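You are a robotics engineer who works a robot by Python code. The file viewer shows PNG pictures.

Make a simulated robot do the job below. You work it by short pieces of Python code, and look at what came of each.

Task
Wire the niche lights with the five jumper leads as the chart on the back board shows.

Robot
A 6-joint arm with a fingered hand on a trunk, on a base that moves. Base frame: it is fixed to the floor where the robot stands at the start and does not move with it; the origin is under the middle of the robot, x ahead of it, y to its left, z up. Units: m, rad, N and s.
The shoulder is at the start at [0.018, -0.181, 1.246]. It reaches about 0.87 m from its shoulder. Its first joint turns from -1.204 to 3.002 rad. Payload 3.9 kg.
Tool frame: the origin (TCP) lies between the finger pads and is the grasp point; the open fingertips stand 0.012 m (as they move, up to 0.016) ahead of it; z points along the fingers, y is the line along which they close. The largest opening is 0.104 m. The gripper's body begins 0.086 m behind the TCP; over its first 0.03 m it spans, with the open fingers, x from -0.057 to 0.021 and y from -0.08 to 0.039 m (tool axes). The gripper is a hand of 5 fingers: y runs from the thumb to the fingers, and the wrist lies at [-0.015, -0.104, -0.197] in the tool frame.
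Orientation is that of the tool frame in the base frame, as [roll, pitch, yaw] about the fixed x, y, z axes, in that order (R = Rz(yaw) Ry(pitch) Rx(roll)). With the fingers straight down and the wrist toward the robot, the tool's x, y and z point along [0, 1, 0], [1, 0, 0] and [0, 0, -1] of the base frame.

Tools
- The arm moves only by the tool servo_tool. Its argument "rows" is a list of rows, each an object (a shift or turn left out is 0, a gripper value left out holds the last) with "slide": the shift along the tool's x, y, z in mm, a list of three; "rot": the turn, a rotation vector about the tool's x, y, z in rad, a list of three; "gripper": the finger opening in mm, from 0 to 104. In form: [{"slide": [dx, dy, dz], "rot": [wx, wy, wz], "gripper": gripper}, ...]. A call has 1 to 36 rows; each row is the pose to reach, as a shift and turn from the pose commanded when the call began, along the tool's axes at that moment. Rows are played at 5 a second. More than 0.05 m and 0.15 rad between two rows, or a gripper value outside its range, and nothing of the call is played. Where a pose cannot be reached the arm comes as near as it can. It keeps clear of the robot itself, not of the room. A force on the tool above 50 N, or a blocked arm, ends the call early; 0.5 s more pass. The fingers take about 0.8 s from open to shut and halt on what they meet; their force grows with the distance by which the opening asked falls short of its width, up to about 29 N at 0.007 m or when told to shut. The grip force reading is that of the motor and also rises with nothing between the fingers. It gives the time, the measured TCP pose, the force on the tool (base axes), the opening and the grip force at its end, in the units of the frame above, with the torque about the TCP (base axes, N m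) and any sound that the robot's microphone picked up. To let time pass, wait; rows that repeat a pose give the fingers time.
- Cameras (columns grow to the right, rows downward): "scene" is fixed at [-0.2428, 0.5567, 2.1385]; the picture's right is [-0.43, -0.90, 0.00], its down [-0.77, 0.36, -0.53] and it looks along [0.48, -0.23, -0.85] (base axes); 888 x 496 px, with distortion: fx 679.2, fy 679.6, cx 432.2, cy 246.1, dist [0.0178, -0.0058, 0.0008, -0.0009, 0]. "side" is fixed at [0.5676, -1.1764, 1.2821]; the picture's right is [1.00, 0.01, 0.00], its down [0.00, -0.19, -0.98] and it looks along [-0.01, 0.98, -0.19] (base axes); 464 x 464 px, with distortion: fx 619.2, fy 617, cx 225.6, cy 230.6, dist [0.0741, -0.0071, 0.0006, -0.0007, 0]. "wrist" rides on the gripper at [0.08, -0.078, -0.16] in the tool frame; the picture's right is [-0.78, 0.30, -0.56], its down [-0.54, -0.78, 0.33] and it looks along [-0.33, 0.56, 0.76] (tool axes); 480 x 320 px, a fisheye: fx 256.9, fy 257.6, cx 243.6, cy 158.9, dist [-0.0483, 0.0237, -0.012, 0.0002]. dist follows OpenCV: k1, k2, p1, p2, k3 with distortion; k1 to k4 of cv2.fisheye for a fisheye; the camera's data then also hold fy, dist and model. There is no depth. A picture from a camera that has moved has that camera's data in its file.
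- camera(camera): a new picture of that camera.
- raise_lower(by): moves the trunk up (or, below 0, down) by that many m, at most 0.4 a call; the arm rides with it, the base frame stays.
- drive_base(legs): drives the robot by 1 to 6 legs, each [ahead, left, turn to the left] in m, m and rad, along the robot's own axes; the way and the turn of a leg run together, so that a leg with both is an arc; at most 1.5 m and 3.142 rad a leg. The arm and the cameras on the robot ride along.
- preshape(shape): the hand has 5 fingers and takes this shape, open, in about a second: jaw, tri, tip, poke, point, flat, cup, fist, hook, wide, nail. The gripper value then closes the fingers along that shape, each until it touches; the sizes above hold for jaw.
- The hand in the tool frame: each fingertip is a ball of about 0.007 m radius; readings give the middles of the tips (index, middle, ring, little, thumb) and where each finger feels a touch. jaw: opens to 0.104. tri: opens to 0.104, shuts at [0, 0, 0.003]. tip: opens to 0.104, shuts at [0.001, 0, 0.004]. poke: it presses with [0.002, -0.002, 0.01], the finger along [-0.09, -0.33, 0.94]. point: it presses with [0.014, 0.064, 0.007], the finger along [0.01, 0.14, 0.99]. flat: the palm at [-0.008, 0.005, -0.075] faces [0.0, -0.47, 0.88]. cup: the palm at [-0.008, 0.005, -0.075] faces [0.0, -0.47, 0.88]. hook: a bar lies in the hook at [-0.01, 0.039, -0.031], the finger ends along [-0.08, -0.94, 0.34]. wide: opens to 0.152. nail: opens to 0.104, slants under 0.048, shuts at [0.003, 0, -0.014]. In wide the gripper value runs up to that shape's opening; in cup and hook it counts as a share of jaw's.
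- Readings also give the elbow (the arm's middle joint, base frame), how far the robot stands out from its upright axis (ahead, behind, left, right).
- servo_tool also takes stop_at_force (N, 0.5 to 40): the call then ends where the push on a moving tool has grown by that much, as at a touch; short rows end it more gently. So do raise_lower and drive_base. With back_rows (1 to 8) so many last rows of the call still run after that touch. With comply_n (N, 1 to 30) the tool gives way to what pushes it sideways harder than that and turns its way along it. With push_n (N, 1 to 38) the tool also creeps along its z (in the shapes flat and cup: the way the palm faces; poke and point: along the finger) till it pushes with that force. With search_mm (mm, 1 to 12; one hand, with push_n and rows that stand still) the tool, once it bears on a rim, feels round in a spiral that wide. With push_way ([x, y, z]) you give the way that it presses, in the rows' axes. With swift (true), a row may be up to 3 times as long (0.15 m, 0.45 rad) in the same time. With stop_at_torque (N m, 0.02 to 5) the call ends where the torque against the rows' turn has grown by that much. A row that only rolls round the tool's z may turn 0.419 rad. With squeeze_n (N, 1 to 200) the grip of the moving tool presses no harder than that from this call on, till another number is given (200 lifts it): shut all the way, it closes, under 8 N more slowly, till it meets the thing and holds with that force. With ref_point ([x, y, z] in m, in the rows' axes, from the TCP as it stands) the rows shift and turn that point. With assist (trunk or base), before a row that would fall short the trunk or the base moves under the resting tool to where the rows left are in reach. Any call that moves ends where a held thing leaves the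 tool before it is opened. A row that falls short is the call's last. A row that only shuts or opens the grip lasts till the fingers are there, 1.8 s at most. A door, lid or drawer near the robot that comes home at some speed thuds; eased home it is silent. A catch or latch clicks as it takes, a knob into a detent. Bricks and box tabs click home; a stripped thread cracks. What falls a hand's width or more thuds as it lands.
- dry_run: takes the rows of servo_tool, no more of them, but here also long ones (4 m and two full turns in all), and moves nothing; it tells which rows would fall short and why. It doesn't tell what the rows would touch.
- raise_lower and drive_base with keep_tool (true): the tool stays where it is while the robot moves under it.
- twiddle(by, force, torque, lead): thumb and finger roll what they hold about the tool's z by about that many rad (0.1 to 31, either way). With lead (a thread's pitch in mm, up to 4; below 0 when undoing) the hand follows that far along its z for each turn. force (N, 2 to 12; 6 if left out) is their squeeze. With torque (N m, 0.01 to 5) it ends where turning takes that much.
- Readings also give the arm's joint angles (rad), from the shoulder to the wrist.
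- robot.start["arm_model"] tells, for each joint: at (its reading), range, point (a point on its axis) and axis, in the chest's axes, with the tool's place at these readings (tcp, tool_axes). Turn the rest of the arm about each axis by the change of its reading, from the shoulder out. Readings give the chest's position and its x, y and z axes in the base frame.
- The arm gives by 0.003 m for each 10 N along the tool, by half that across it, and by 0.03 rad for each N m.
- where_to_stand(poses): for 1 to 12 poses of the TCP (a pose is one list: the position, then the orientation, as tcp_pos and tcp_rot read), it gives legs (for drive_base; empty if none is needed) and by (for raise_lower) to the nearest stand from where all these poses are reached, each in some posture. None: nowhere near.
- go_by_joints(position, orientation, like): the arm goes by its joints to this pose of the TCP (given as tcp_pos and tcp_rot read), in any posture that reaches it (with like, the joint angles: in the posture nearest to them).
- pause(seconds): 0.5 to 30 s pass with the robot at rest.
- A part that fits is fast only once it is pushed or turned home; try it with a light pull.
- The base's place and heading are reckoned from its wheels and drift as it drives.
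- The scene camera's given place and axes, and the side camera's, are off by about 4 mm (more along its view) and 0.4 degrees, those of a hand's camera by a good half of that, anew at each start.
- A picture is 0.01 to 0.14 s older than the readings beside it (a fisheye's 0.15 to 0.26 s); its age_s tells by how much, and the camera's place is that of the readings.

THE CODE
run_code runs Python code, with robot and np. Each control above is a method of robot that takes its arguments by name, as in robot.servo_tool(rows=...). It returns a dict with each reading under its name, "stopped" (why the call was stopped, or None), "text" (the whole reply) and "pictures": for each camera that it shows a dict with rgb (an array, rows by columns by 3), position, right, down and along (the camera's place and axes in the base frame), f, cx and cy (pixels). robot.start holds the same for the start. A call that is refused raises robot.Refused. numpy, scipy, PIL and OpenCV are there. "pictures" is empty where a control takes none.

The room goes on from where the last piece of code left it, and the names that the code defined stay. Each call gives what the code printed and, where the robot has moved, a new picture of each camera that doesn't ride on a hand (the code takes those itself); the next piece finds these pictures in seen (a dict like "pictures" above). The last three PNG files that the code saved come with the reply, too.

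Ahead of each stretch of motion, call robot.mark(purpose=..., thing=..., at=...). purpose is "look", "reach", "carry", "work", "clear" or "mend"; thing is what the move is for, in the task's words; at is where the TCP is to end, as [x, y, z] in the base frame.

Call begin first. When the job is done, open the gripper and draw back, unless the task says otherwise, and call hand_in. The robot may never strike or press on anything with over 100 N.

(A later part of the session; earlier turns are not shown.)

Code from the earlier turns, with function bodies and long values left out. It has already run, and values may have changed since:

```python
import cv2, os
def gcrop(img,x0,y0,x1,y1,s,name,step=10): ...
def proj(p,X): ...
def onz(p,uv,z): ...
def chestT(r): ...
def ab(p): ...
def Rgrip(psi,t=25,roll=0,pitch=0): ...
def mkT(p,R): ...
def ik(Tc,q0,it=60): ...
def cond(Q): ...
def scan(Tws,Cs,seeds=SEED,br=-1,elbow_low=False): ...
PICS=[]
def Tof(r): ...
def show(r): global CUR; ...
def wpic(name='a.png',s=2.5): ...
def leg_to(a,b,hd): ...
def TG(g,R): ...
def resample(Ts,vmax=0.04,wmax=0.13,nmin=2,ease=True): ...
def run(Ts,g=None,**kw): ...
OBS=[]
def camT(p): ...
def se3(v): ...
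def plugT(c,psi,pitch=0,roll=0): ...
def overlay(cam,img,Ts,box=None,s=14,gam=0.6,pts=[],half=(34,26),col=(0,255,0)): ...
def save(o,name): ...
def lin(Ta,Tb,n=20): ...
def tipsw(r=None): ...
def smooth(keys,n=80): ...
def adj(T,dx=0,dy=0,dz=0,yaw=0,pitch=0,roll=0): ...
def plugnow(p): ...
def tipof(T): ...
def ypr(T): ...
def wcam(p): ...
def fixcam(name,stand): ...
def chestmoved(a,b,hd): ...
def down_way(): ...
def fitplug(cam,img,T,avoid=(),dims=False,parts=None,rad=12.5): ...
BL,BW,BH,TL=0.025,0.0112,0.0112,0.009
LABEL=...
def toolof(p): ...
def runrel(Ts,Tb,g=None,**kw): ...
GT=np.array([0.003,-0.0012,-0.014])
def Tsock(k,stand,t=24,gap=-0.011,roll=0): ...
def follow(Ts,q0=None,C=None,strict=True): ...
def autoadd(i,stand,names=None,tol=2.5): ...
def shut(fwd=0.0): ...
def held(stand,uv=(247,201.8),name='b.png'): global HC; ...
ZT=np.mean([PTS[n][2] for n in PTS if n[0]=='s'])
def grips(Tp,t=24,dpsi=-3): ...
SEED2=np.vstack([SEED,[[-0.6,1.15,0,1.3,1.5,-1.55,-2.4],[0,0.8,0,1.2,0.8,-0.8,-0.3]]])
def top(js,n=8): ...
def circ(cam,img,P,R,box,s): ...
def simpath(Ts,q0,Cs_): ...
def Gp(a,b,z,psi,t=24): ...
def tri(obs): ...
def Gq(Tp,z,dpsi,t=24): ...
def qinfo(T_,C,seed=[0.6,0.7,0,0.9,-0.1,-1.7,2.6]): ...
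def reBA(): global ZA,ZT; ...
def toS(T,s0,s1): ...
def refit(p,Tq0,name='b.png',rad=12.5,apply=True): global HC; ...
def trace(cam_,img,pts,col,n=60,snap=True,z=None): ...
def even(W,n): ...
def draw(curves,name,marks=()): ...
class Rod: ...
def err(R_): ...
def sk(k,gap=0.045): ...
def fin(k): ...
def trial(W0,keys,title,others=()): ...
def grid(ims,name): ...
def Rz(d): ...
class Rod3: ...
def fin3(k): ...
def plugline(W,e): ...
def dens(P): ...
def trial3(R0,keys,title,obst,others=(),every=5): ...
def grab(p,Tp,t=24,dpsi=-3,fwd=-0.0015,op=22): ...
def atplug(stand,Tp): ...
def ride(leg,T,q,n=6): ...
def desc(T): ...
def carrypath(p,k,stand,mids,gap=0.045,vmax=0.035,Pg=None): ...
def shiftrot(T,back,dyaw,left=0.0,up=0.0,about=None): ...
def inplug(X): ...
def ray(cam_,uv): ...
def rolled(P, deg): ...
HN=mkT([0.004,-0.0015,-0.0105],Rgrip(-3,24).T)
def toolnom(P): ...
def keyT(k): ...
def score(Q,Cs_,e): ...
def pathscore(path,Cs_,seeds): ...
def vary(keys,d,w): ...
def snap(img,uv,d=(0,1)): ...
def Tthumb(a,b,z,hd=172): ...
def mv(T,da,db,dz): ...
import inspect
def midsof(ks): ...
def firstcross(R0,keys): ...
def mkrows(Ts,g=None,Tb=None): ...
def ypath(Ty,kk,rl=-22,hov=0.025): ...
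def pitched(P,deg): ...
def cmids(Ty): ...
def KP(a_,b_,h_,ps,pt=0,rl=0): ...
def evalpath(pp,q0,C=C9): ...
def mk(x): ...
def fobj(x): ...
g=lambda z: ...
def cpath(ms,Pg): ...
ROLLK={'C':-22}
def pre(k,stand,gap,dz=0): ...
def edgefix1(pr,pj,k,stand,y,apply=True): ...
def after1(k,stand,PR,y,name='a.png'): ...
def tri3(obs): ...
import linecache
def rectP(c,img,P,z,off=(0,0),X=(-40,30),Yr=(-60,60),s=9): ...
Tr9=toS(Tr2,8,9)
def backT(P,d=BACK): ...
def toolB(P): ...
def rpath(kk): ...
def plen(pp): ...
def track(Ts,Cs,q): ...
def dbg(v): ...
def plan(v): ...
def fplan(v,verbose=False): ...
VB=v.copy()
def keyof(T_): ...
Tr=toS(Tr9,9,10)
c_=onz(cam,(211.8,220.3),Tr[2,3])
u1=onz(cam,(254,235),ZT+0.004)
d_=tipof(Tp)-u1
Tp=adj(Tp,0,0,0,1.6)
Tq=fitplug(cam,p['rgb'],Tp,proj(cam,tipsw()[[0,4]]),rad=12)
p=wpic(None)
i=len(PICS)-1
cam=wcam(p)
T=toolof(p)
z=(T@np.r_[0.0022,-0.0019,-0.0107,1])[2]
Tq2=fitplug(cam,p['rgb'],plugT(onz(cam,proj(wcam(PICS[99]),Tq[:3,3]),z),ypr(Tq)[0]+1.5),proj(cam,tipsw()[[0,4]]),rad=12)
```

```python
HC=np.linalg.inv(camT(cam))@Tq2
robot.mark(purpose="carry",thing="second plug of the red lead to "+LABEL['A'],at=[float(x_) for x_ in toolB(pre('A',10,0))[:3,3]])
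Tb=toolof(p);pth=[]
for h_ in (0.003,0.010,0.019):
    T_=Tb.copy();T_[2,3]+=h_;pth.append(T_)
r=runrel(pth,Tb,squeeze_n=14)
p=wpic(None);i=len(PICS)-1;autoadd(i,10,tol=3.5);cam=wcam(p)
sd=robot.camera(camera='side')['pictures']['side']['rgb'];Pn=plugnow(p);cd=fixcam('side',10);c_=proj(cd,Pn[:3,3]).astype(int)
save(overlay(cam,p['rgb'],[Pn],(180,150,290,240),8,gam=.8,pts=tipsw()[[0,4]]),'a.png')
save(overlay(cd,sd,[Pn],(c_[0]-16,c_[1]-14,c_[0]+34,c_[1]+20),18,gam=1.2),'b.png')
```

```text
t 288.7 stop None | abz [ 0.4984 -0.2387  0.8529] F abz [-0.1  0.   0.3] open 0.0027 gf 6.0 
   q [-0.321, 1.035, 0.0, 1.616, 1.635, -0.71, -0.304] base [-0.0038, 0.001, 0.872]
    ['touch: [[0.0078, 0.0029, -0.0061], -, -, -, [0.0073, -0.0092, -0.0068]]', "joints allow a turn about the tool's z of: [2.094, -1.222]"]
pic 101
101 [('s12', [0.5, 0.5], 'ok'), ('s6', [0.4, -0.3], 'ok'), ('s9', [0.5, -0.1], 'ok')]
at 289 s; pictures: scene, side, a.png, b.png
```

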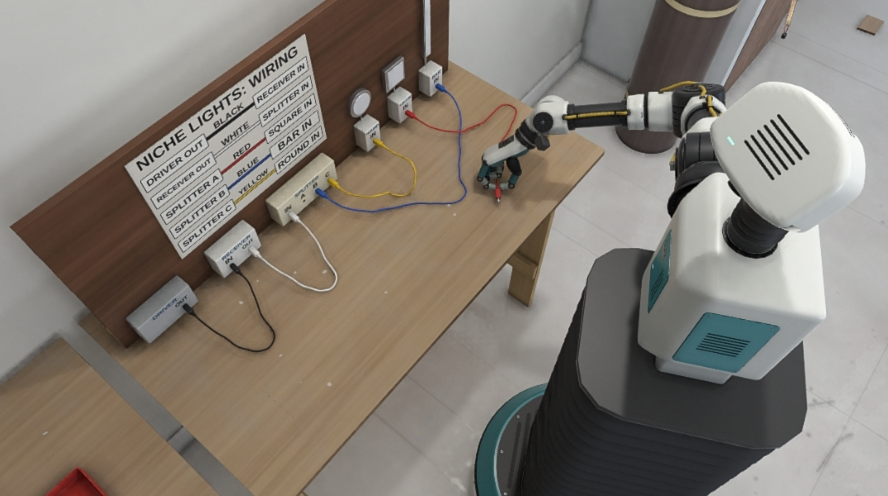

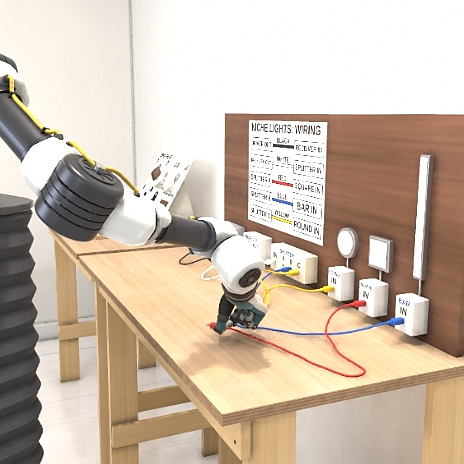

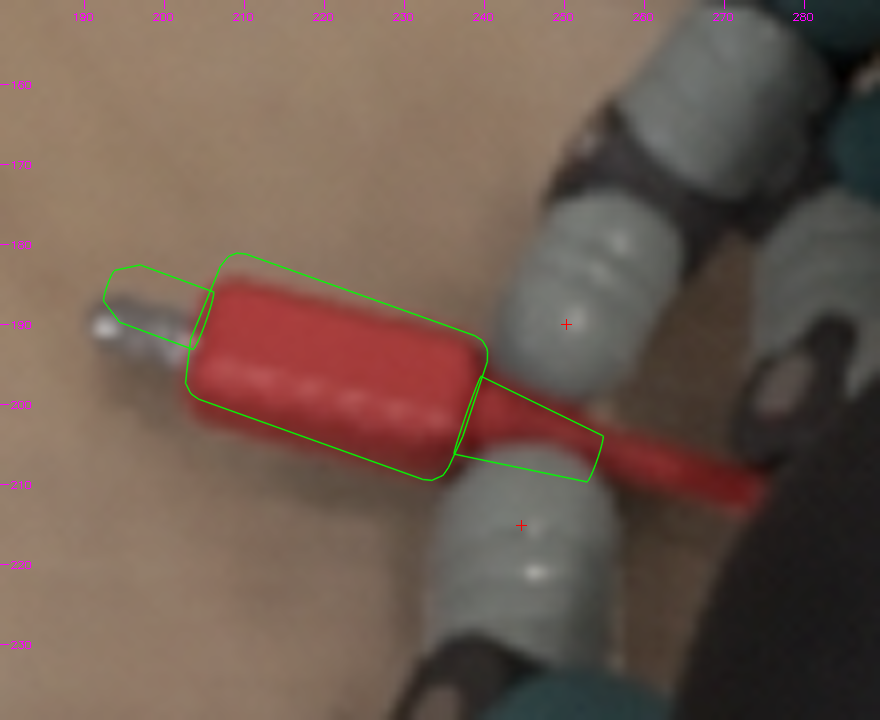

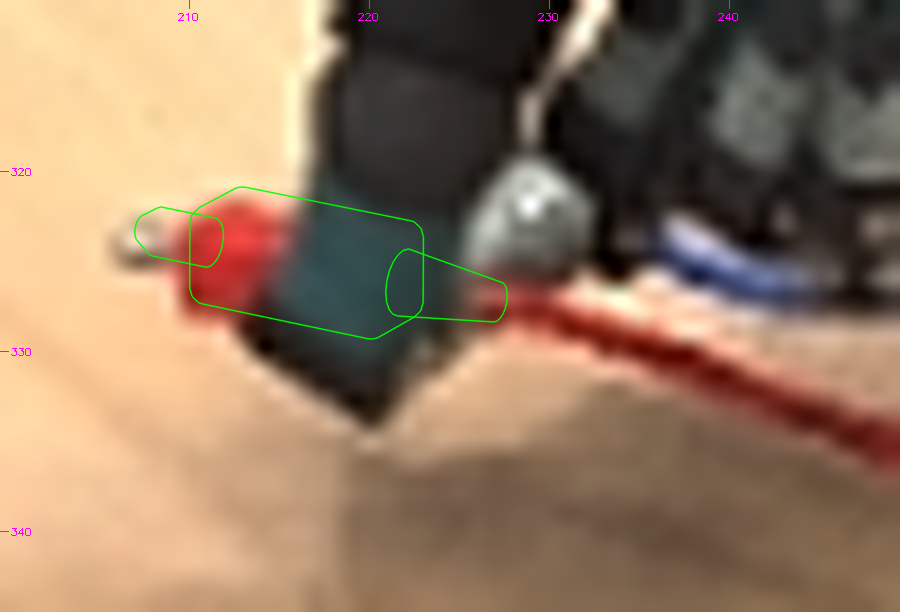

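```python
print(CUR['fingertips'])
Tq=fitplug(cam,p['rgb'],adj(Pn,0.6,1.3,0,4),proj(cam,tipsw()[[0,4]]),rad=12);HC=np.linalg.inv(camT(cam))@Tq
print('plug in the pinch frame',((np.linalg.inv(toolof(p)@HN)@Tq)[:3,3]*1000).round(1))
v=VB
K1=KP(v[6]-0.002,v[7]+0.003,v[8],92,0,v[12]*200);M=KP(v[9],v[10],0.105,v[11]*300,0,v[13]*200)
Tb=Tof(CUR)
pth=resample(smooth([Tb,toolB(K1),toolB(M)]),vmax=0.03,wmax=0.11);Q_=follow(pth,strict=False);print(cond(Q_).round(3))
print(robot.dry_run(rows=mkrows(pth))['text'][:200])
ST2=(0.061,0.214,38.0);leg=leg_to(*ST2);print(leg);ride(leg,pth[-1],Q_[-1])
```

```text
[[0.0032, 0.0074, -0.0126], [-0.0087, -0.0025, -0.0589], [-0.0252, -0.0037, -0.066], [-0.0375, -0.0049, -0.0699], [0.0023, -0.0133, -0.015]]
fit [-0.29 -0.06  0.26] -0.2142
plug in the pinch frame [17.6  2.3 -0.6]
follow: n 17 err 0.0 margin 0.6 cond 0.035 self 0.075 room 0.102 maxstep 0.34 q_end [-0.1   0.54  0.    1.78 -0.26 -1.33  1.82]
[0.057 0.045 0.037 0.035 0.036 0.036 0.039 0.046 0.055 0.065 0.075 0.083 0.089 0.092 0.095 0.097 0.098]
every row is in reach
fingertips at the last pose, as now bent (base frame): [[0.648, -0.008, 0.947], [0.62, -0.024, 0.982], [0.607, -0.038, 0.982], [0.599, -0.047, 0.98], [0.631, 0.002, 0.946]]
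[0.16539703064893513, 0.14724422125345635, 0.2275574287564276]
base [-0.003  0.003] tcp [ 0.584 -0.276  0.933] camera [ 0.546 -0.187  1.102] room [0.149]
base [0.014 0.044] tcp [ 0.613 -0.208  0.933] camera [ 0.57  -0.121  1.102] room [0.149]
base [0.028 0.085] tcp [ 0.639 -0.139  0.933] camera [ 0.592 -0.054  1.102] room [0.149]
base [0.041 0.128] tcp [ 0.661 -0.068  0.933] camera [0.611 0.014 1.102] room [0.149]
base [0.052 0.171] tcp [0.68  0.003 0.933] camera [0.626 0.083 1.102] room [0.149]
base [0.061 0.214] tcp [0.696 0.075 0.933] camera [0.638 0.153 1.102] room [0.149]
at 289 s; pictures: scene, side
```

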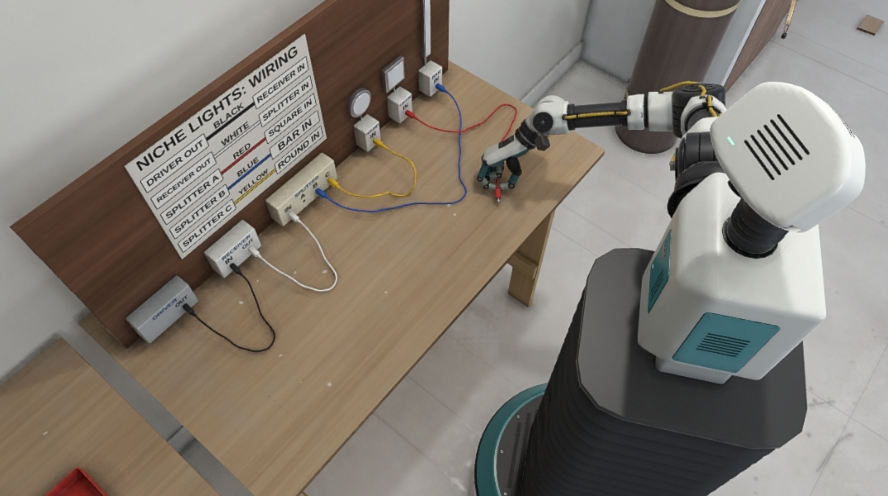

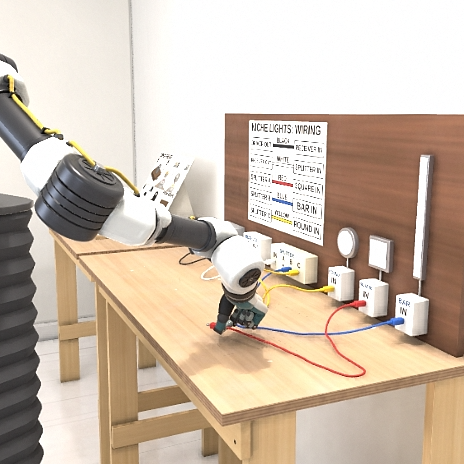

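```python
r=run(pth);print(r['fingertips'][0],r['fingertips'][4])
p=wpic(None);i=len(PICS)-1;autoadd(i,10,tol=3.5);cam=wcam(p)
sd=robot.camera(camera='side')['pictures']['side']['rgb'];Pn=plugnow(p);cd=fixcam('side',10);c_=proj(cd,Pn[:3,3]).astype(int)
save(overlay(cam,p['rgb'],[Pn],(180,150,290,240),8,gam=.8,pts=tipsw()[[0,4]]),'a.png')
save(overlay(cd,sd,[Pn],(c_[0]-34,c_[1]-14,c_[0]+18,c_[1]+20),18,gam=1.2),'b.png')
```

```text
t 292.4 stop None | abz [ 0.5825 -0.2756  0.9313] F abz [ 0.5 -0.9 -0.8] open 0.0 gf 6.1 
   q [-0.117, 0.543, 0.0, 1.792, -0.267, -1.325, 1.833] base [-0.0038, 0.001, 0.872]
    ['touch: [[0.0032, 0.0003, -0.0079], -, -, -, [0.0029, -0.0056, -0.0078]]', "joints allow a turn about the tool's z of: [1.222, -1.222]"]
   end err mm [-1.9  0.4 -1.4] deg [-0.08  0.51 -0.36]
[0.0038, 0.0049, -0.013] [0.003, -0.0111, -0.0155]
pic 102
102 [('s12', [3.3, -2.1], 'ok')]
at 292 s; pictures: scene, side, a.png, b.png
```

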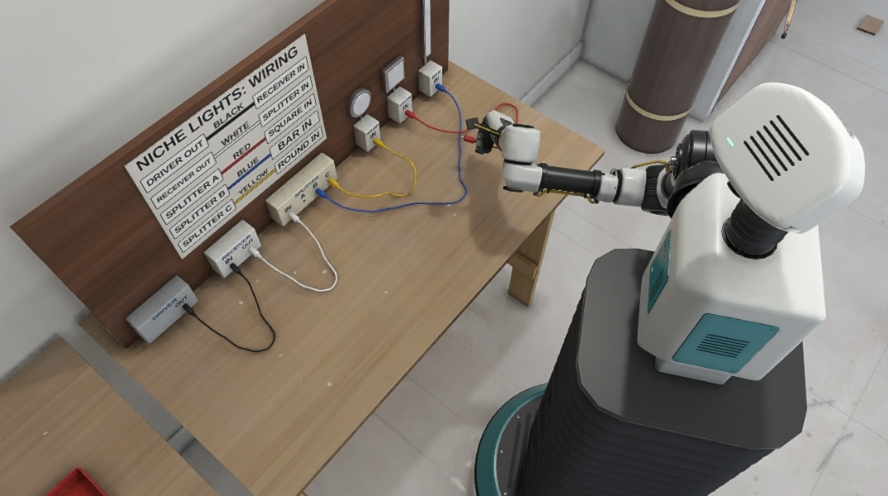

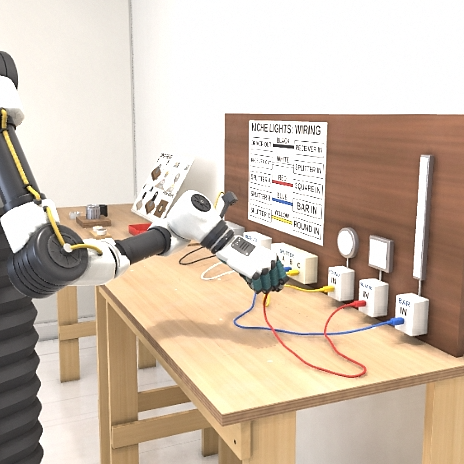

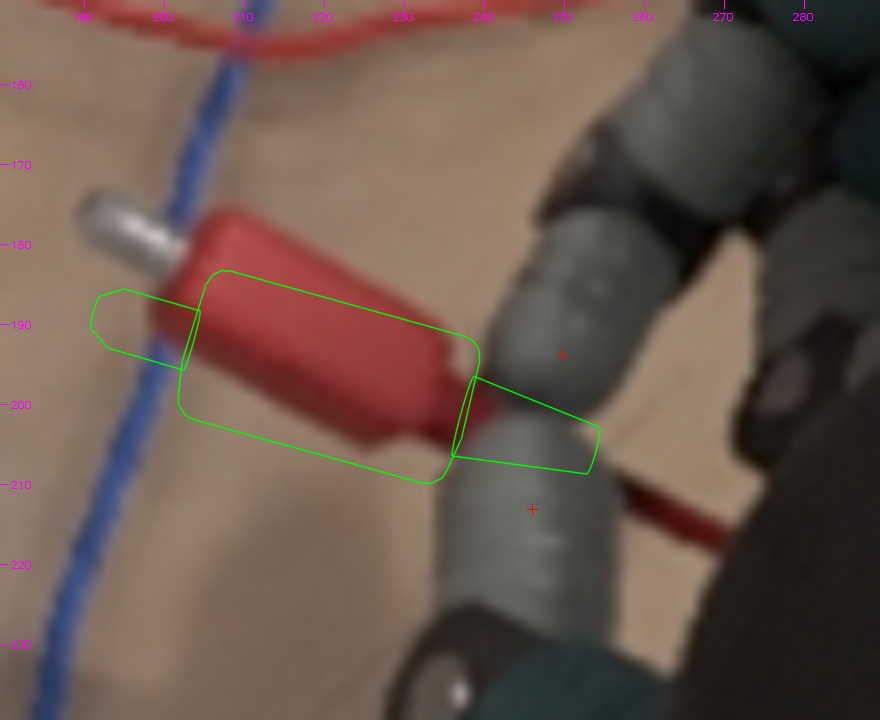

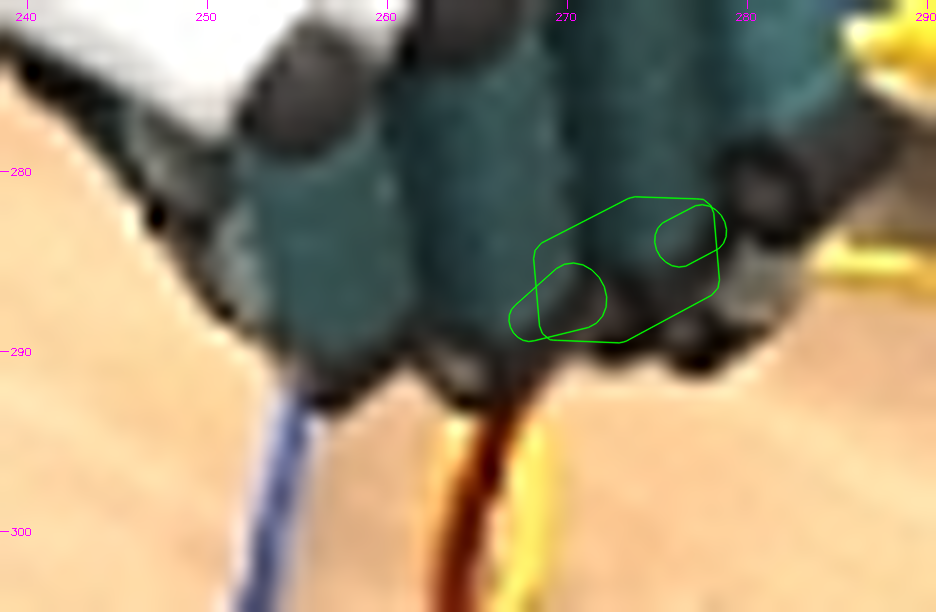

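```python
Tb=Tof(CUR);Pd=plugT(Tp[:3,3],ypr(Tp)[0]-6);Gd=toolB(Pd);Gd[2,3]=0.8335
def upT(T_,h_): T2=T_.copy();T2[2,3]+=h_;return T2
pth=resample(smooth([Tb,toolB(K1),upT(Gd,0.012)]),vmax=0.03,wmax=0.11)
Q_=follow(pth);print(cond(Q_).min())
robot.mark(purpose="mend",thing="second plug of the red lead, slipped in the fingers: set down to grip anew",at=[float(x_) for x_ in Gd[:3,3]])
pth2=[upT(Gd,h_) for h_ in (0.007,0.004,0.002)]
r=run(pth+pth2)
p=wpic(None);i=len(PICS)-1;autoadd(i,10,tol=3.5);cam=wcam(p)
save(overlay(cam,p['rgb'],[plugnow(p)],(180,150,290,240),8,gam=.8,pts=tipsw()[[0,4]]),'a.png')
```

```text
follow: n 16 err 0.0 margin 0.6 cond 0.036 self 0.08 room 0.094 maxstep 0.34 q_end [-0.37  1.01  0.    1.64  1.55 -0.62 -0.19]
0.035951844778472075
t 295.9 stop stopped in row 16: the held thing left the tool; the commanded pose is now the measured one | abz [ 0.5068 -0.2421  0.8548] F abz [-0.2  1.  -0.1] open 0.0 gf 13.9 
   q [-0.459, 1.042, 0.0, 1.723, 1.361, -0.442, 0.093] base [-0.0038, 0.001, 0.872]
    ["joints allow a turn about the tool's z of: [0.0, 0.0]", 'stopped in row 16: the held thing left the tool; the commanded pose is now the measured one']
   end err mm [10.3 -1.9 19.3] deg [-5.51 -0.48  5.51]
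pic 103
103 [('s11', [2.5, -2.2], 'ok'), ('s6', [2.5, -2.1], 'ok'), ('s9', [2.3, -1.9], 'ok')]
at 296 s; pictures: scene, side, a.png
```

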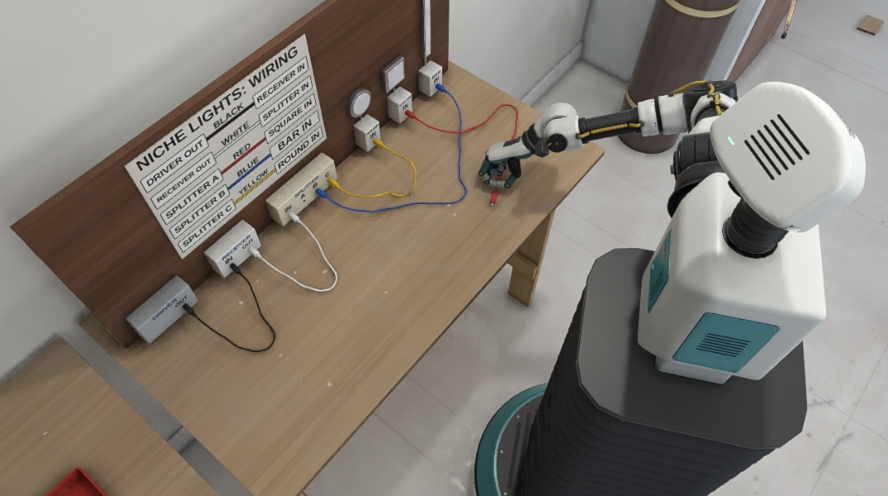

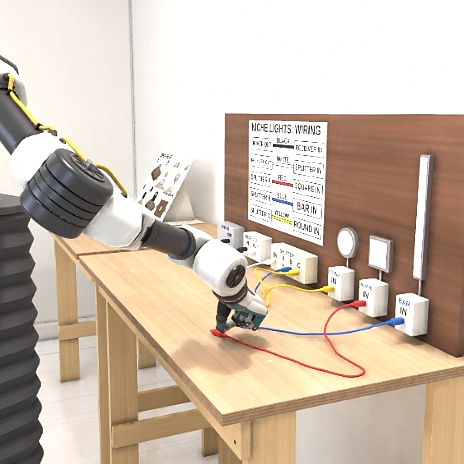

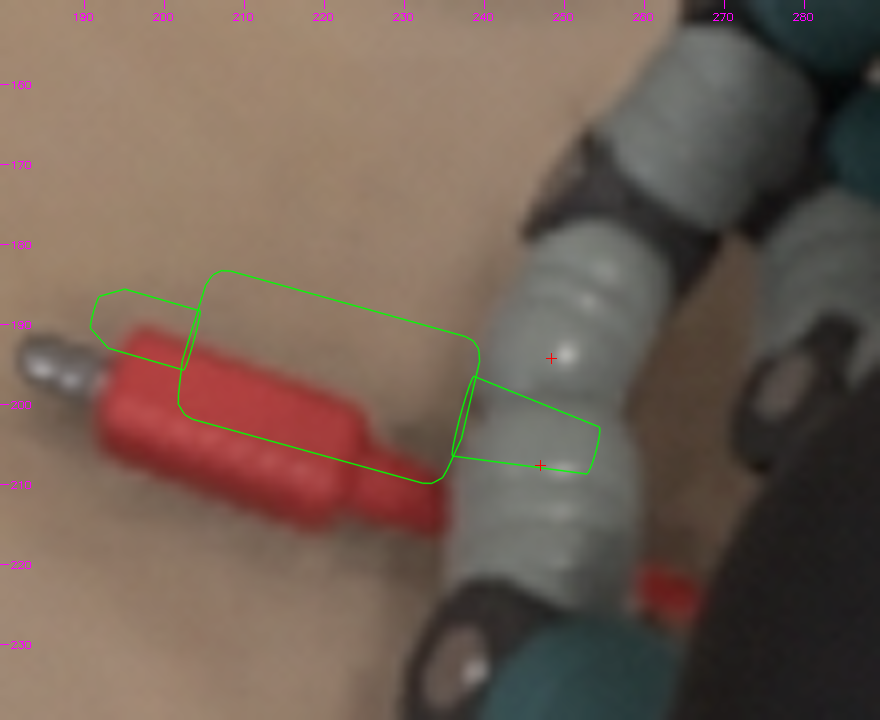

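```python
def br(j,box=(205,170,285,240),s=6):
    im=(255*(PICS[j]['rgb']/255.)**0.55).astype(np.uint8);o=gcrop(im,*box,s,None);cv2.putText(o,str(j),(10,50),0,1.2,(0,255,255),2);return o
save(np.vstack([np.hstack([br(j) for j in (4,5,6)]),np.hstack([br(j) for j in (14,17,19)]),np.hstack([br(j) for j in (22,23,24)])]),'a.png')
for j in (3,4,5,6,14,17,22,23,24):
    r_=PICS[j]['r'];print(j,np.round(r_['wrist_force'],1),r_['opening'],r_['gripper_force'],round(Tof(r_)[2,3],4))
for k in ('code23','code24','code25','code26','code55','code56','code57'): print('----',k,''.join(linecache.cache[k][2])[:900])
```

```text
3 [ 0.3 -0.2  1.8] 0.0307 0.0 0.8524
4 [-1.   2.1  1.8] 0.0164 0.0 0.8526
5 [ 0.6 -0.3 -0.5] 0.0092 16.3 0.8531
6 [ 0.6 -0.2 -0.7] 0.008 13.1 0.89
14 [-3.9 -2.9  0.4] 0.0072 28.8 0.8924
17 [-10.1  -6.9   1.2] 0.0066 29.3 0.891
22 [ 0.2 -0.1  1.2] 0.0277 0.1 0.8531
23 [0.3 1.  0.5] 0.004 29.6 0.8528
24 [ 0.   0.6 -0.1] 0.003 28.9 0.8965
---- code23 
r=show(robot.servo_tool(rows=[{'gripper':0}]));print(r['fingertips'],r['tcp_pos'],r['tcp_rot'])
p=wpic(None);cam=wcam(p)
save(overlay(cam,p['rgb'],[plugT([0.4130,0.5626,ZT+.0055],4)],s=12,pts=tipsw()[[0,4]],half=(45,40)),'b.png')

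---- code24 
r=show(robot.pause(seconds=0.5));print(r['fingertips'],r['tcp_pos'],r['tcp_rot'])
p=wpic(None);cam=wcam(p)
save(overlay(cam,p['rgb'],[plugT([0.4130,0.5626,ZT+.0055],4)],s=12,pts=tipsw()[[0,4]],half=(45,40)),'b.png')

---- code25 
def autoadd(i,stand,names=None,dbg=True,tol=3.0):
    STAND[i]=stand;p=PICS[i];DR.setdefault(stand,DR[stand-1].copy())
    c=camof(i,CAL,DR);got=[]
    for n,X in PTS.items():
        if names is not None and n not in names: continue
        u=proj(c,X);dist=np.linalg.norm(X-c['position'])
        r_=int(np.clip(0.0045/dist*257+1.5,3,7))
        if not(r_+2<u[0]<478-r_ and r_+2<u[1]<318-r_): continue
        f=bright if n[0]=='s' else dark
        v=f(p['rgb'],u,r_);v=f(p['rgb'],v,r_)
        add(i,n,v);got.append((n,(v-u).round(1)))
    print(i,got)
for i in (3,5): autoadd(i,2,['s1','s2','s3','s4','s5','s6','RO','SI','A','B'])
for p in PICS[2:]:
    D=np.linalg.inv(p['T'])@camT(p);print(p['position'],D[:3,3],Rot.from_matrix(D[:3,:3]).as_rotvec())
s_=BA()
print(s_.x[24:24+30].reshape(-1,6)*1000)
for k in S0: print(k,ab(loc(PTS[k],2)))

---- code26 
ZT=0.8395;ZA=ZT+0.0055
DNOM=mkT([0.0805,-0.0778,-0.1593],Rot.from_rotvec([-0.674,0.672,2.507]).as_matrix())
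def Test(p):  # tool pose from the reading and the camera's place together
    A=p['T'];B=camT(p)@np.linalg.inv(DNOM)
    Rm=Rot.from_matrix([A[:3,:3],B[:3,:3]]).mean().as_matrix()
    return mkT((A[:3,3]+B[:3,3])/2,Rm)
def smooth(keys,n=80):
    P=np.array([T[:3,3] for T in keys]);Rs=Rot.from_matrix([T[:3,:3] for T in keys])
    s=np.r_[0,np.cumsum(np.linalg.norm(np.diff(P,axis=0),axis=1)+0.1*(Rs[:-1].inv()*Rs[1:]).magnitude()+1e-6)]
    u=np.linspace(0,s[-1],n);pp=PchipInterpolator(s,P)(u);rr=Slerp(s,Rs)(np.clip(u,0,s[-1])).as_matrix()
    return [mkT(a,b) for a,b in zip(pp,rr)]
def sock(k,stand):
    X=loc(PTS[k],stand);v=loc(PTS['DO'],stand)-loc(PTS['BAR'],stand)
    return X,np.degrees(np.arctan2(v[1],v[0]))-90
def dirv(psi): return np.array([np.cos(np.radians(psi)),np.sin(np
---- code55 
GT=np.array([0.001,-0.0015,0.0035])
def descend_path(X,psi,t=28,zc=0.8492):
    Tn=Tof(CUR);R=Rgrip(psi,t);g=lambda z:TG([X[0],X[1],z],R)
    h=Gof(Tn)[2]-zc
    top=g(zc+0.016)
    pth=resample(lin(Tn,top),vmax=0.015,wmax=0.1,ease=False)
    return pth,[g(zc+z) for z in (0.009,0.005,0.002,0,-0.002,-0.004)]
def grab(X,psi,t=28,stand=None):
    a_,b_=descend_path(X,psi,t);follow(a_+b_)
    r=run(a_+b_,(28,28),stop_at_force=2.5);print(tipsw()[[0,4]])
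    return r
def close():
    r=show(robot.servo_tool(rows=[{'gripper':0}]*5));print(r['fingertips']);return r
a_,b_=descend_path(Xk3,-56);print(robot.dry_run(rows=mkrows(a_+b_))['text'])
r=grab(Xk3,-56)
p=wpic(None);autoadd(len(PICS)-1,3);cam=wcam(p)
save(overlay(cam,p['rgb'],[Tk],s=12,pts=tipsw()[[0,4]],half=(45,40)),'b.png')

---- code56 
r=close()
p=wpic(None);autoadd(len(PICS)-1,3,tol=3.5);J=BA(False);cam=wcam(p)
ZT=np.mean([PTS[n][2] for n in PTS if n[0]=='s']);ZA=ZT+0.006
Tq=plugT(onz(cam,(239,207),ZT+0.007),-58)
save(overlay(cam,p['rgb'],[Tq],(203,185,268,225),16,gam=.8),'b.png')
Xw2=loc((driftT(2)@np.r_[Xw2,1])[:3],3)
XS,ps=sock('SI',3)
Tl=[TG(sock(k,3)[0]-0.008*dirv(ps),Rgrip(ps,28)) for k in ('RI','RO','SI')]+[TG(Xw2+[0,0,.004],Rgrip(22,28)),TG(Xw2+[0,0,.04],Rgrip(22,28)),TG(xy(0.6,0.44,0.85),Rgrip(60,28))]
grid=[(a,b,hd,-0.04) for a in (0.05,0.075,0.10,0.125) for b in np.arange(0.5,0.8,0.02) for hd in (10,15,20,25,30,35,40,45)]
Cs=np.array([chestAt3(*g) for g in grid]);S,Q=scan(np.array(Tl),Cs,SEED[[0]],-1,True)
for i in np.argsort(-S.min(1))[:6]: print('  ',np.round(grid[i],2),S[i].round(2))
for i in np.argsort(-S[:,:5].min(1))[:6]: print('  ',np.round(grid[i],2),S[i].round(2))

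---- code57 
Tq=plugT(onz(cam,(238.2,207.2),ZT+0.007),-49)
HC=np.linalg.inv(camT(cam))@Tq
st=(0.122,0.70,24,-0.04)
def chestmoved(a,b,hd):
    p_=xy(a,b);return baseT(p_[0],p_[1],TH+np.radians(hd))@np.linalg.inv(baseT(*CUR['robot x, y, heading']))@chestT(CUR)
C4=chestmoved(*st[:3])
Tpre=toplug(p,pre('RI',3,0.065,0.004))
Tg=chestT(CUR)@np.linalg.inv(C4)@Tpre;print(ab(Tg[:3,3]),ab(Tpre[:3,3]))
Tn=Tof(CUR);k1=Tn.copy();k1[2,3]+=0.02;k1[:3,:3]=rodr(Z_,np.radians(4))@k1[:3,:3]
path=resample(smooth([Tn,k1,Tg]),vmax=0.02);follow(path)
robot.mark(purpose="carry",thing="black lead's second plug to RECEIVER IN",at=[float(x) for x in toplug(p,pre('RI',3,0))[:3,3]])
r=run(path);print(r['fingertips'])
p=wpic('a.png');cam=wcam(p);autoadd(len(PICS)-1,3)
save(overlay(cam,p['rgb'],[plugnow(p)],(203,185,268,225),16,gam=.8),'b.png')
at 296 s; pictures: a.png
```

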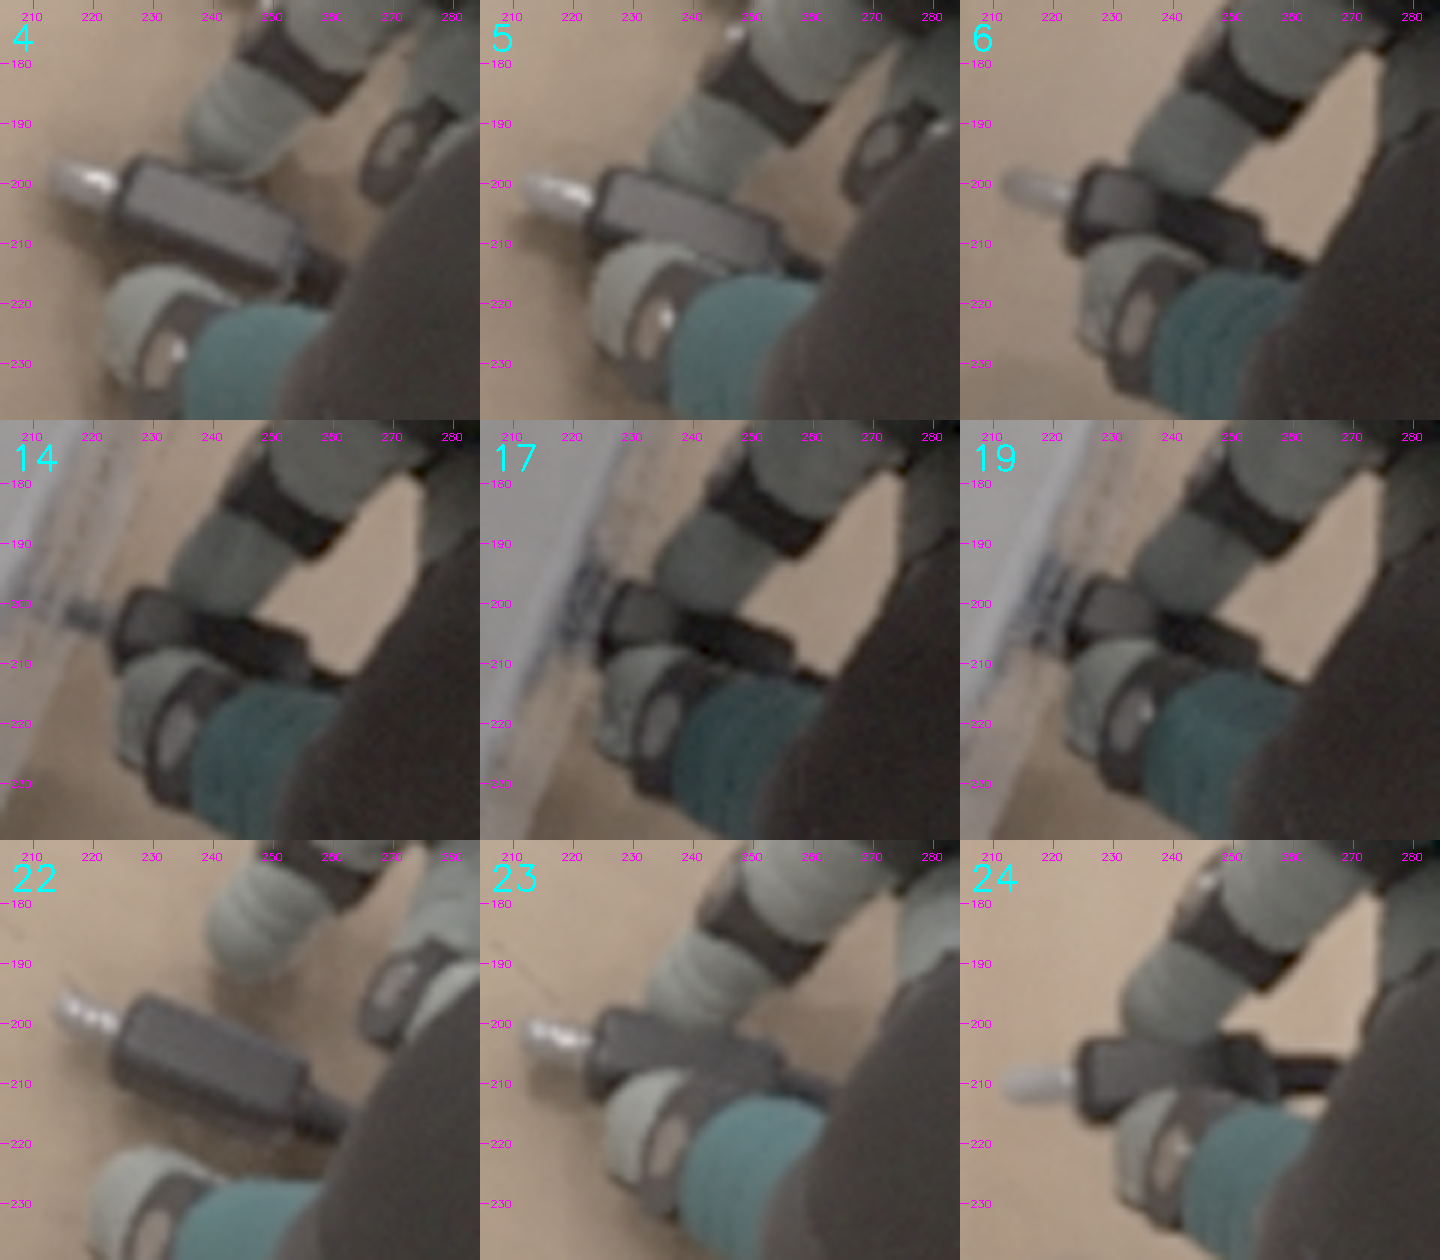

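```python
OBS[:]=[o for o in OBS if o[0] not in (102,103)]
p=wpic(None);i=len(PICS)-1;autoadd(i,10,tol=3.5);cam=wcam(p);print(p['r']['tcp_pos'],CUR['tcp_pos'])
zl=Tp[2,3]-0.001
A_=onz(cam,(182.5,194),zl);B_=onz(cam,(264,224),zl);d_=A_-B_;psi_=np.degrees(np.arctan2(d_[1],d_[0]))
Tp3=fitplug(cam,p['rgb'],plugT(A_-d_/np.linalg.norm(d_)*(TL+BL/2),psi_),proj(cam,tipsw()[[0,4]]),rad=14)
print(ab(Tp3[:3,3]),ypr(Tp3)[0]-25,psi_-25)
save(overlay(cam,p['rgb'],[Tp3],(170,160,280,245),8,gam=.8,pts=tipsw()[[0,4]]),'a.png')
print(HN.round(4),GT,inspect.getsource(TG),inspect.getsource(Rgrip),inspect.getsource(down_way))
```

```text
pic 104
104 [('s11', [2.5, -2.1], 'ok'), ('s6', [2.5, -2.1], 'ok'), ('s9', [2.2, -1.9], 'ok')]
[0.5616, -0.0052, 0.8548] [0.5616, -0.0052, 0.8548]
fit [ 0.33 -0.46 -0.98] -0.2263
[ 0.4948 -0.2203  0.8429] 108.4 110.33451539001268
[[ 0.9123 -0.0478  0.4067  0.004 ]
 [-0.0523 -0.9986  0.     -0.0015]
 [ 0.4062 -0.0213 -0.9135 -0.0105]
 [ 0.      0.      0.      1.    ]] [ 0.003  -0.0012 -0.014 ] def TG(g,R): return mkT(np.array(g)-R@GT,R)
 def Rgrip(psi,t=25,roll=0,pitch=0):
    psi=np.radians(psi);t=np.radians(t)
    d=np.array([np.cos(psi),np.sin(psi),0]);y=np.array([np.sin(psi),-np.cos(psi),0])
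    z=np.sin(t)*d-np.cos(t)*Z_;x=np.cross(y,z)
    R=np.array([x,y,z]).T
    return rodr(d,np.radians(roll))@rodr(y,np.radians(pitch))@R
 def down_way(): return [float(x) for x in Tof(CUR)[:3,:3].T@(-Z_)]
at 296 s; pictures: a.png
```

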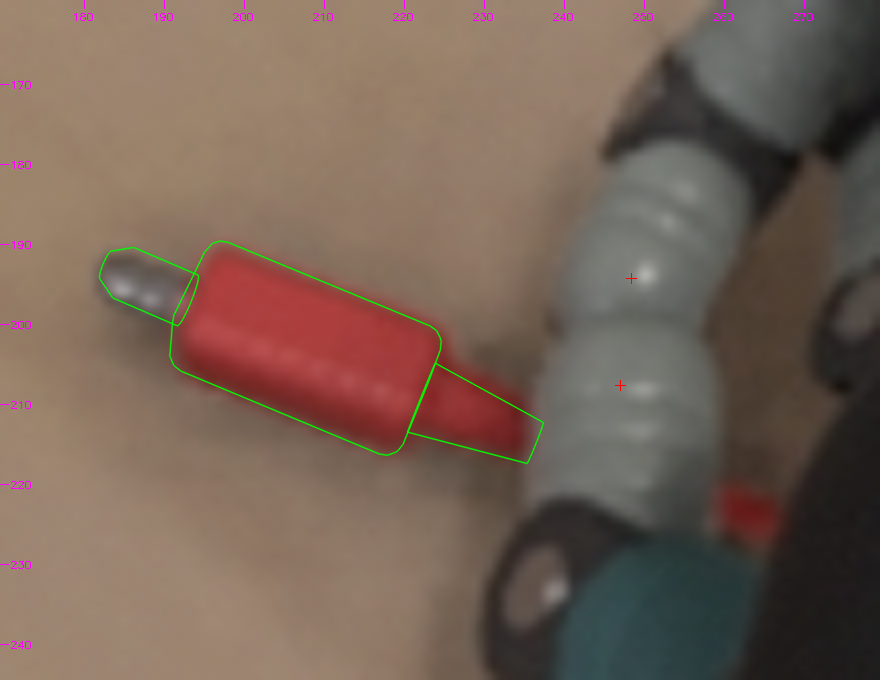

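```python
reBA();cam=wcam(p)
A_=onz(cam,(182.5,194),zl);B_=onz(cam,(264,224),zl);d_=A_-B_;psi_=np.degrees(np.arctan2(d_[1],d_[0]))
Tp3=plugT(A_-d_/np.linalg.norm(d_)*(TL+BL/2),psi_);print(ab(Tp3[:3,3]),psi_-25)
Rt=Rgrip(-4,24)   # hand for a plug heading 0
HT=np.linalg.inv(mkT(np.array([-0.0023-0.002,0,0.0075])-Rt@np.array([0,-0.0017,0]),Rt))
def toolT(P): return P@np.linalg.inv(HT)
print(HT.round(4))
C10=chestT(CUR);q0=np.array(CUR['joint angles'])
Gt=toolT(Tp3)
for h_ in (0,0.01,0.02,0.03):
    q_,e=ik(np.linalg.inv(C10)@upT(Gt,h_),q0);print(h_,q_.round(2),round(e,4),cond(q_[None]).round(3))
ROLLK['A']=0
for st in [(0.061,0.214,38),(0.065,0.24,39),(0.07,0.26,39),(0.065,0.22,41)]:
    s_,Q_=scan(np.array([toolT(pre('A',10,g_)) for g_ in (0.04,0,-0.02)]),chestmoved(*st)[None],SEED2[[0,2]],-1);print(st,s_.round(2),Q_[0,2].round(2))
```

```text
table z 0.839 socket z 0.8837
[ 0.4929 -0.2212  0.8429] 110.59343975738241
[[ 0.9113 -0.0637  0.4067  0.0009]
 [-0.0698 -0.9976 -0.     -0.002 ]
 [ 0.4057 -0.0284 -0.9135  0.0086]
 [ 0.      0.      0.      1.    ]]
0 [-0.44  0.96  0.    1.75  1.17 -0.51  0.27] 0.0 [0.05]
0.01 [-0.47  1.    0.    1.78  1.16 -0.49  0.32] 0.0 [0.048]
0.02 [-0.5   1.05  0.    1.81  1.15 -0.46  0.37] 0.0 [0.045]
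0.03 [-0.53  1.1   0.    1.84  1.13 -0.42  0.44] 0.0 [0.042]
(0.061, 0.214, 38) [[0.4  0.51 0.41]] [ 0.76  0.34  0.    0.5  -0.52 -1.34  2.37]
(0.065, 0.24, 39) [[0.4  0.53 0.54]] [ 0.65  0.4   0.    0.65 -0.44 -1.39  2.33]
(0.07, 0.26, 39) [[0.39 0.52 0.6 ]] [ 0.59  0.44  0.    0.74 -0.4  -1.41  2.31]
(0.065, 0.22, 41) [[0.37 0.5  0.56]] [ 0.64  0.41  0.    0.68 -0.43 -1.42  2.35]
at 296 s; pictures: none, as the robot has not moved
```

```python
Tb=toolof(p);Hh=upT(Gt,0.03)
pth=resample(lin(Tb,Hh),vmax=0.015,wmax=0.1);Q_=follow(pth);print(cond(Q_).round(3))
d=robot.dry_run(rows=mkrows(pth,Tb=Tb));print(d['text'][:200])
assert 'every row' in d['text']
robot.mark(purpose="mend",thing="second plug of the red lead: grip anew on its body",at=[float(x_) for x_ in Gt[:3,3]])
r=runrel(pth,Tb)
r=robot.preshape(shape="tip");show(r)
p=wpic(None);i=len(PICS)-1;autoadd(i,10,tol=4);reBA();cam=wcam(p)
Tp4=fitplug(cam,p['rgb'],Tp3,proj(cam,tipsw()[[0,4]]),rad=14);print(ab(Tp4[:3,3]),ypr(Tp4)[0]-25)
save(overlay(cam,p['rgb'],[Tp4],(180,160,300,260),8,gam=.8,pts=tipsw()[[0,4]]),'a.png')
```

```text
follow: n 4 err 0.0 margin 0.62 cond 0.042 self 0.166 room 0.105 maxstep 0.15 q_end [-0.53  1.1   0.    1.84  1.13 -0.42  0.44]
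[0.042 0.042 0.042 0.042]
every row is in reach
fingertips at the last pose, as now bent (base frame): [[0.547, 0.007, 0.896], [0.564, -0.018, 0.931], [0.575, -0.033, 0.931], [0.582, -0.043, 0.93], [0.542, -0.002, 0.896]]
t 297.2 stop None | abz [ 0.4976 -0.2237  0.8801] F abz [0.  0.5 0.6] open 0.0 gf 13.6 
   q [-0.552, 1.114, 0.0, 1.861, 1.084, -0.408, 0.499] base [-0.0038, 0.001, 0.872]
    ["joints allow a turn about the tool's z of: [1.745, 0.0]"]
t 298.1 stop None | abz [ 0.4976 -0.2237  0.8802] F abz [-0.   0.7 -0.5] open 0.0955 gf 0.1 
   q [-0.552, 1.114, 0.0, 1.861, 1.087, -0.408, 0.496] base [-0.0038, 0.001, 0.872]
pic 105
105 [('s1', [-0.8, -1.6], 'ok'), ('s11', [-0.4, 0.3], 'ok'), ('s5', [-0.2, 0.1], 'ok'), ('s6', [-0.2, 0.1], 'ok'), ('s9', [-0.2, 0.2], 'ok')]
table z 0.8389 socket z 0.8837
fit [-0.   -0.73 -0.45] -0.208
[ 0.4936 -0.221   0.8429] 109.69999999999999
at 298 s; pictures: scene, side, a.png
```

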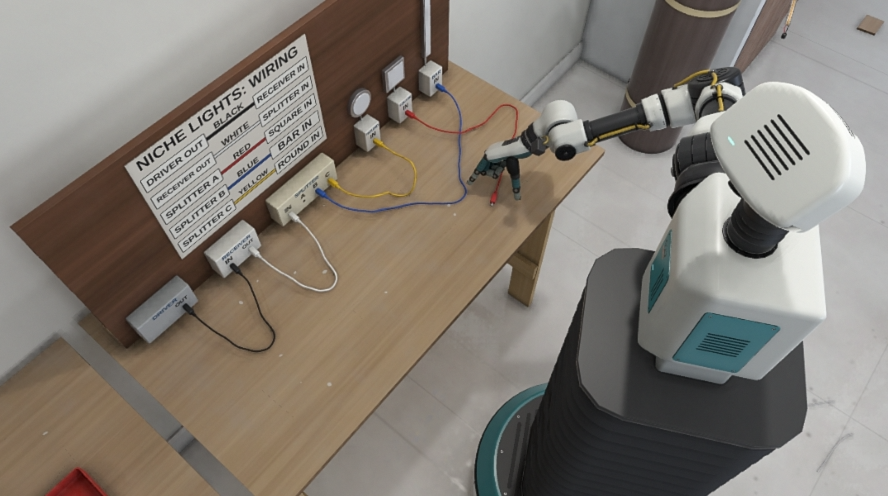

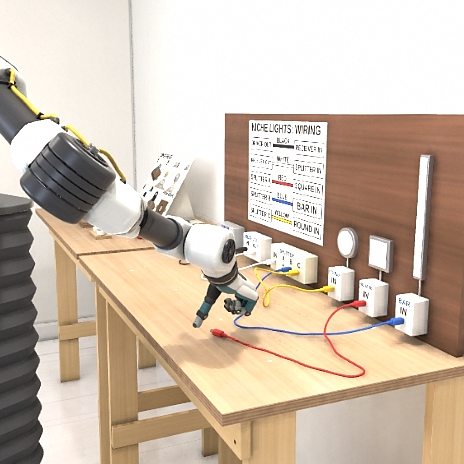

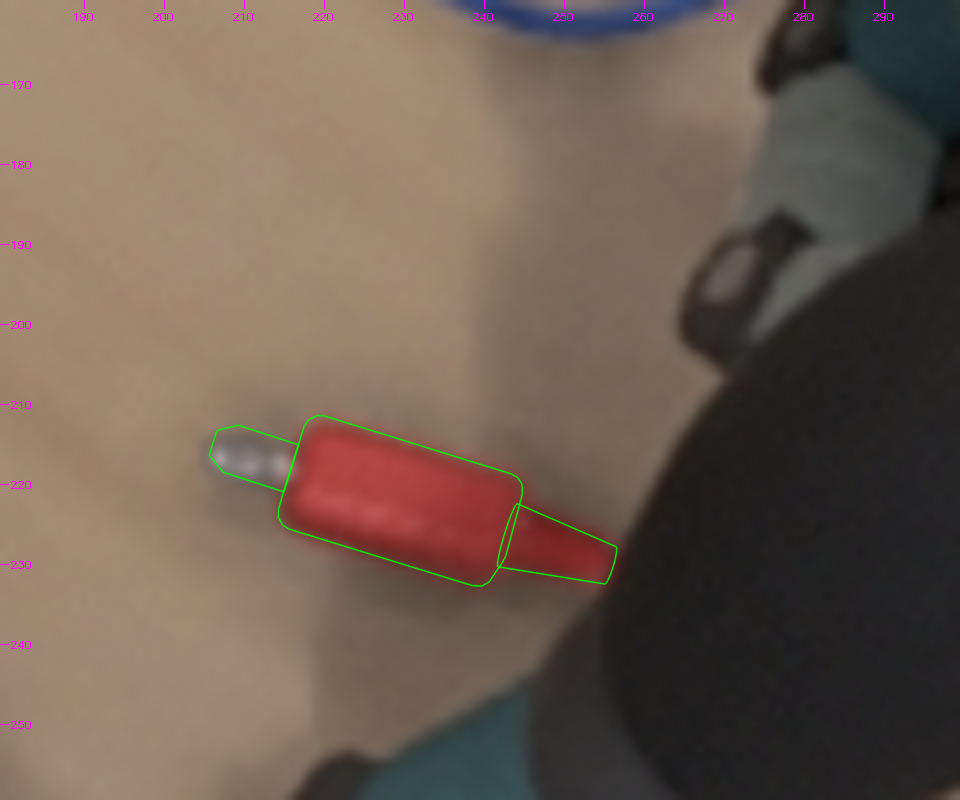

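```python
OBS[:]=[o for o in OBS if not(o[0]==i and o[1]=='s1')]
Tp4=adj(Tp4,0,0,0,0.6);Gt=toolT(Tp4);Tb=toolof(p)
pth=[upT(Gt,h_) for h_ in (0.026,0.021,0.016,0.011,0.007,0.004,0.002,0,-0.002,-0.004)];follow(pth)
rows=mkrows(pth,Tb=Tb)
for r_ in rows: r_['gripper']=20.0
r=robot.servo_tool(rows=rows,stop_at_force=3);show(r);print('tips over table',(tipsw()[[0,4],2]-ZT).round(4))
p=wpic(None);i=len(PICS)-1;autoadd(i,10,tol=3.5);cam=wcam(p);T=toolof(p)
zl2=T[2,3]-0.0075;print('plug axis',zl2,Tp4[2,3])
Tq=fitplug(cam,p['rgb'],plugT([Tp4[0,3],Tp4[1,3],zl2],ypr(Tp4)[0]),list(proj(cam,tipsw()[[0,4]]))+[np.array([240,226.])],rad=12)
print('plug px',proj(cam,Tq[:3,3]),'in the pinch frame',((np.linalg.inv(T@HT)@Tq)[:3,3]*1000).round(1),'yaw in hand',round(ypr(Tq)[0]-np.degrees(np.arctan2(T[1,0],T[0,0])),1))
save(overlay(cam,p['rgb'],[Tq],(195,165,285,245),10,gam=.8,pts=tipsw()[[0,4]]),'a.png')
```

```text
follow: n 10 err 0.0 margin 0.63 cond 0.043 self 0.149 room 0.094 maxstep 0.07 q_end [-0.43  0.94  0.    1.74  1.16 -0.52  0.26]
t 300.6 stop stopped in row 9: the force on the tool changed by as much as was asked; the commanded pose now lies on the row's line, as far along as the tool got | abz [ 0.4946 -0.2263  0.8528] F abz [-0.2  0.7  0.4] open 0.0189 gf 0.0 
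   q [-0.466, 0.983, 0.0, 1.787, 1.114, -0.501, 0.339] base [-0.0038, 0.001, 0.872]
    ["joints allow a turn about the tool's z of: [1.92, 0.0]", "stopped in row 9: the force on the tool changed by as much as was asked; the commanded pose now lies on the row's line, as far along as the tool got"]
tips over table [0.0103 0.0116]
pic 106
106 [('s11', [-0.7, 0.8], 'ok'), ('s6', [-0.9, 0.7], 'ok'), ('s9', [-0.9, 0.8], 'ok')]
plug axis 0.8450084147407855 0.842889177274106
fit [ 0.44  2.29 -1.69] -0.2203
plug px [232.0937 208.9343] in the pinch frame [1.5 0.6 0. ] yaw in hand 0.6
at 301 s; pictures: scene, side, a.png
```

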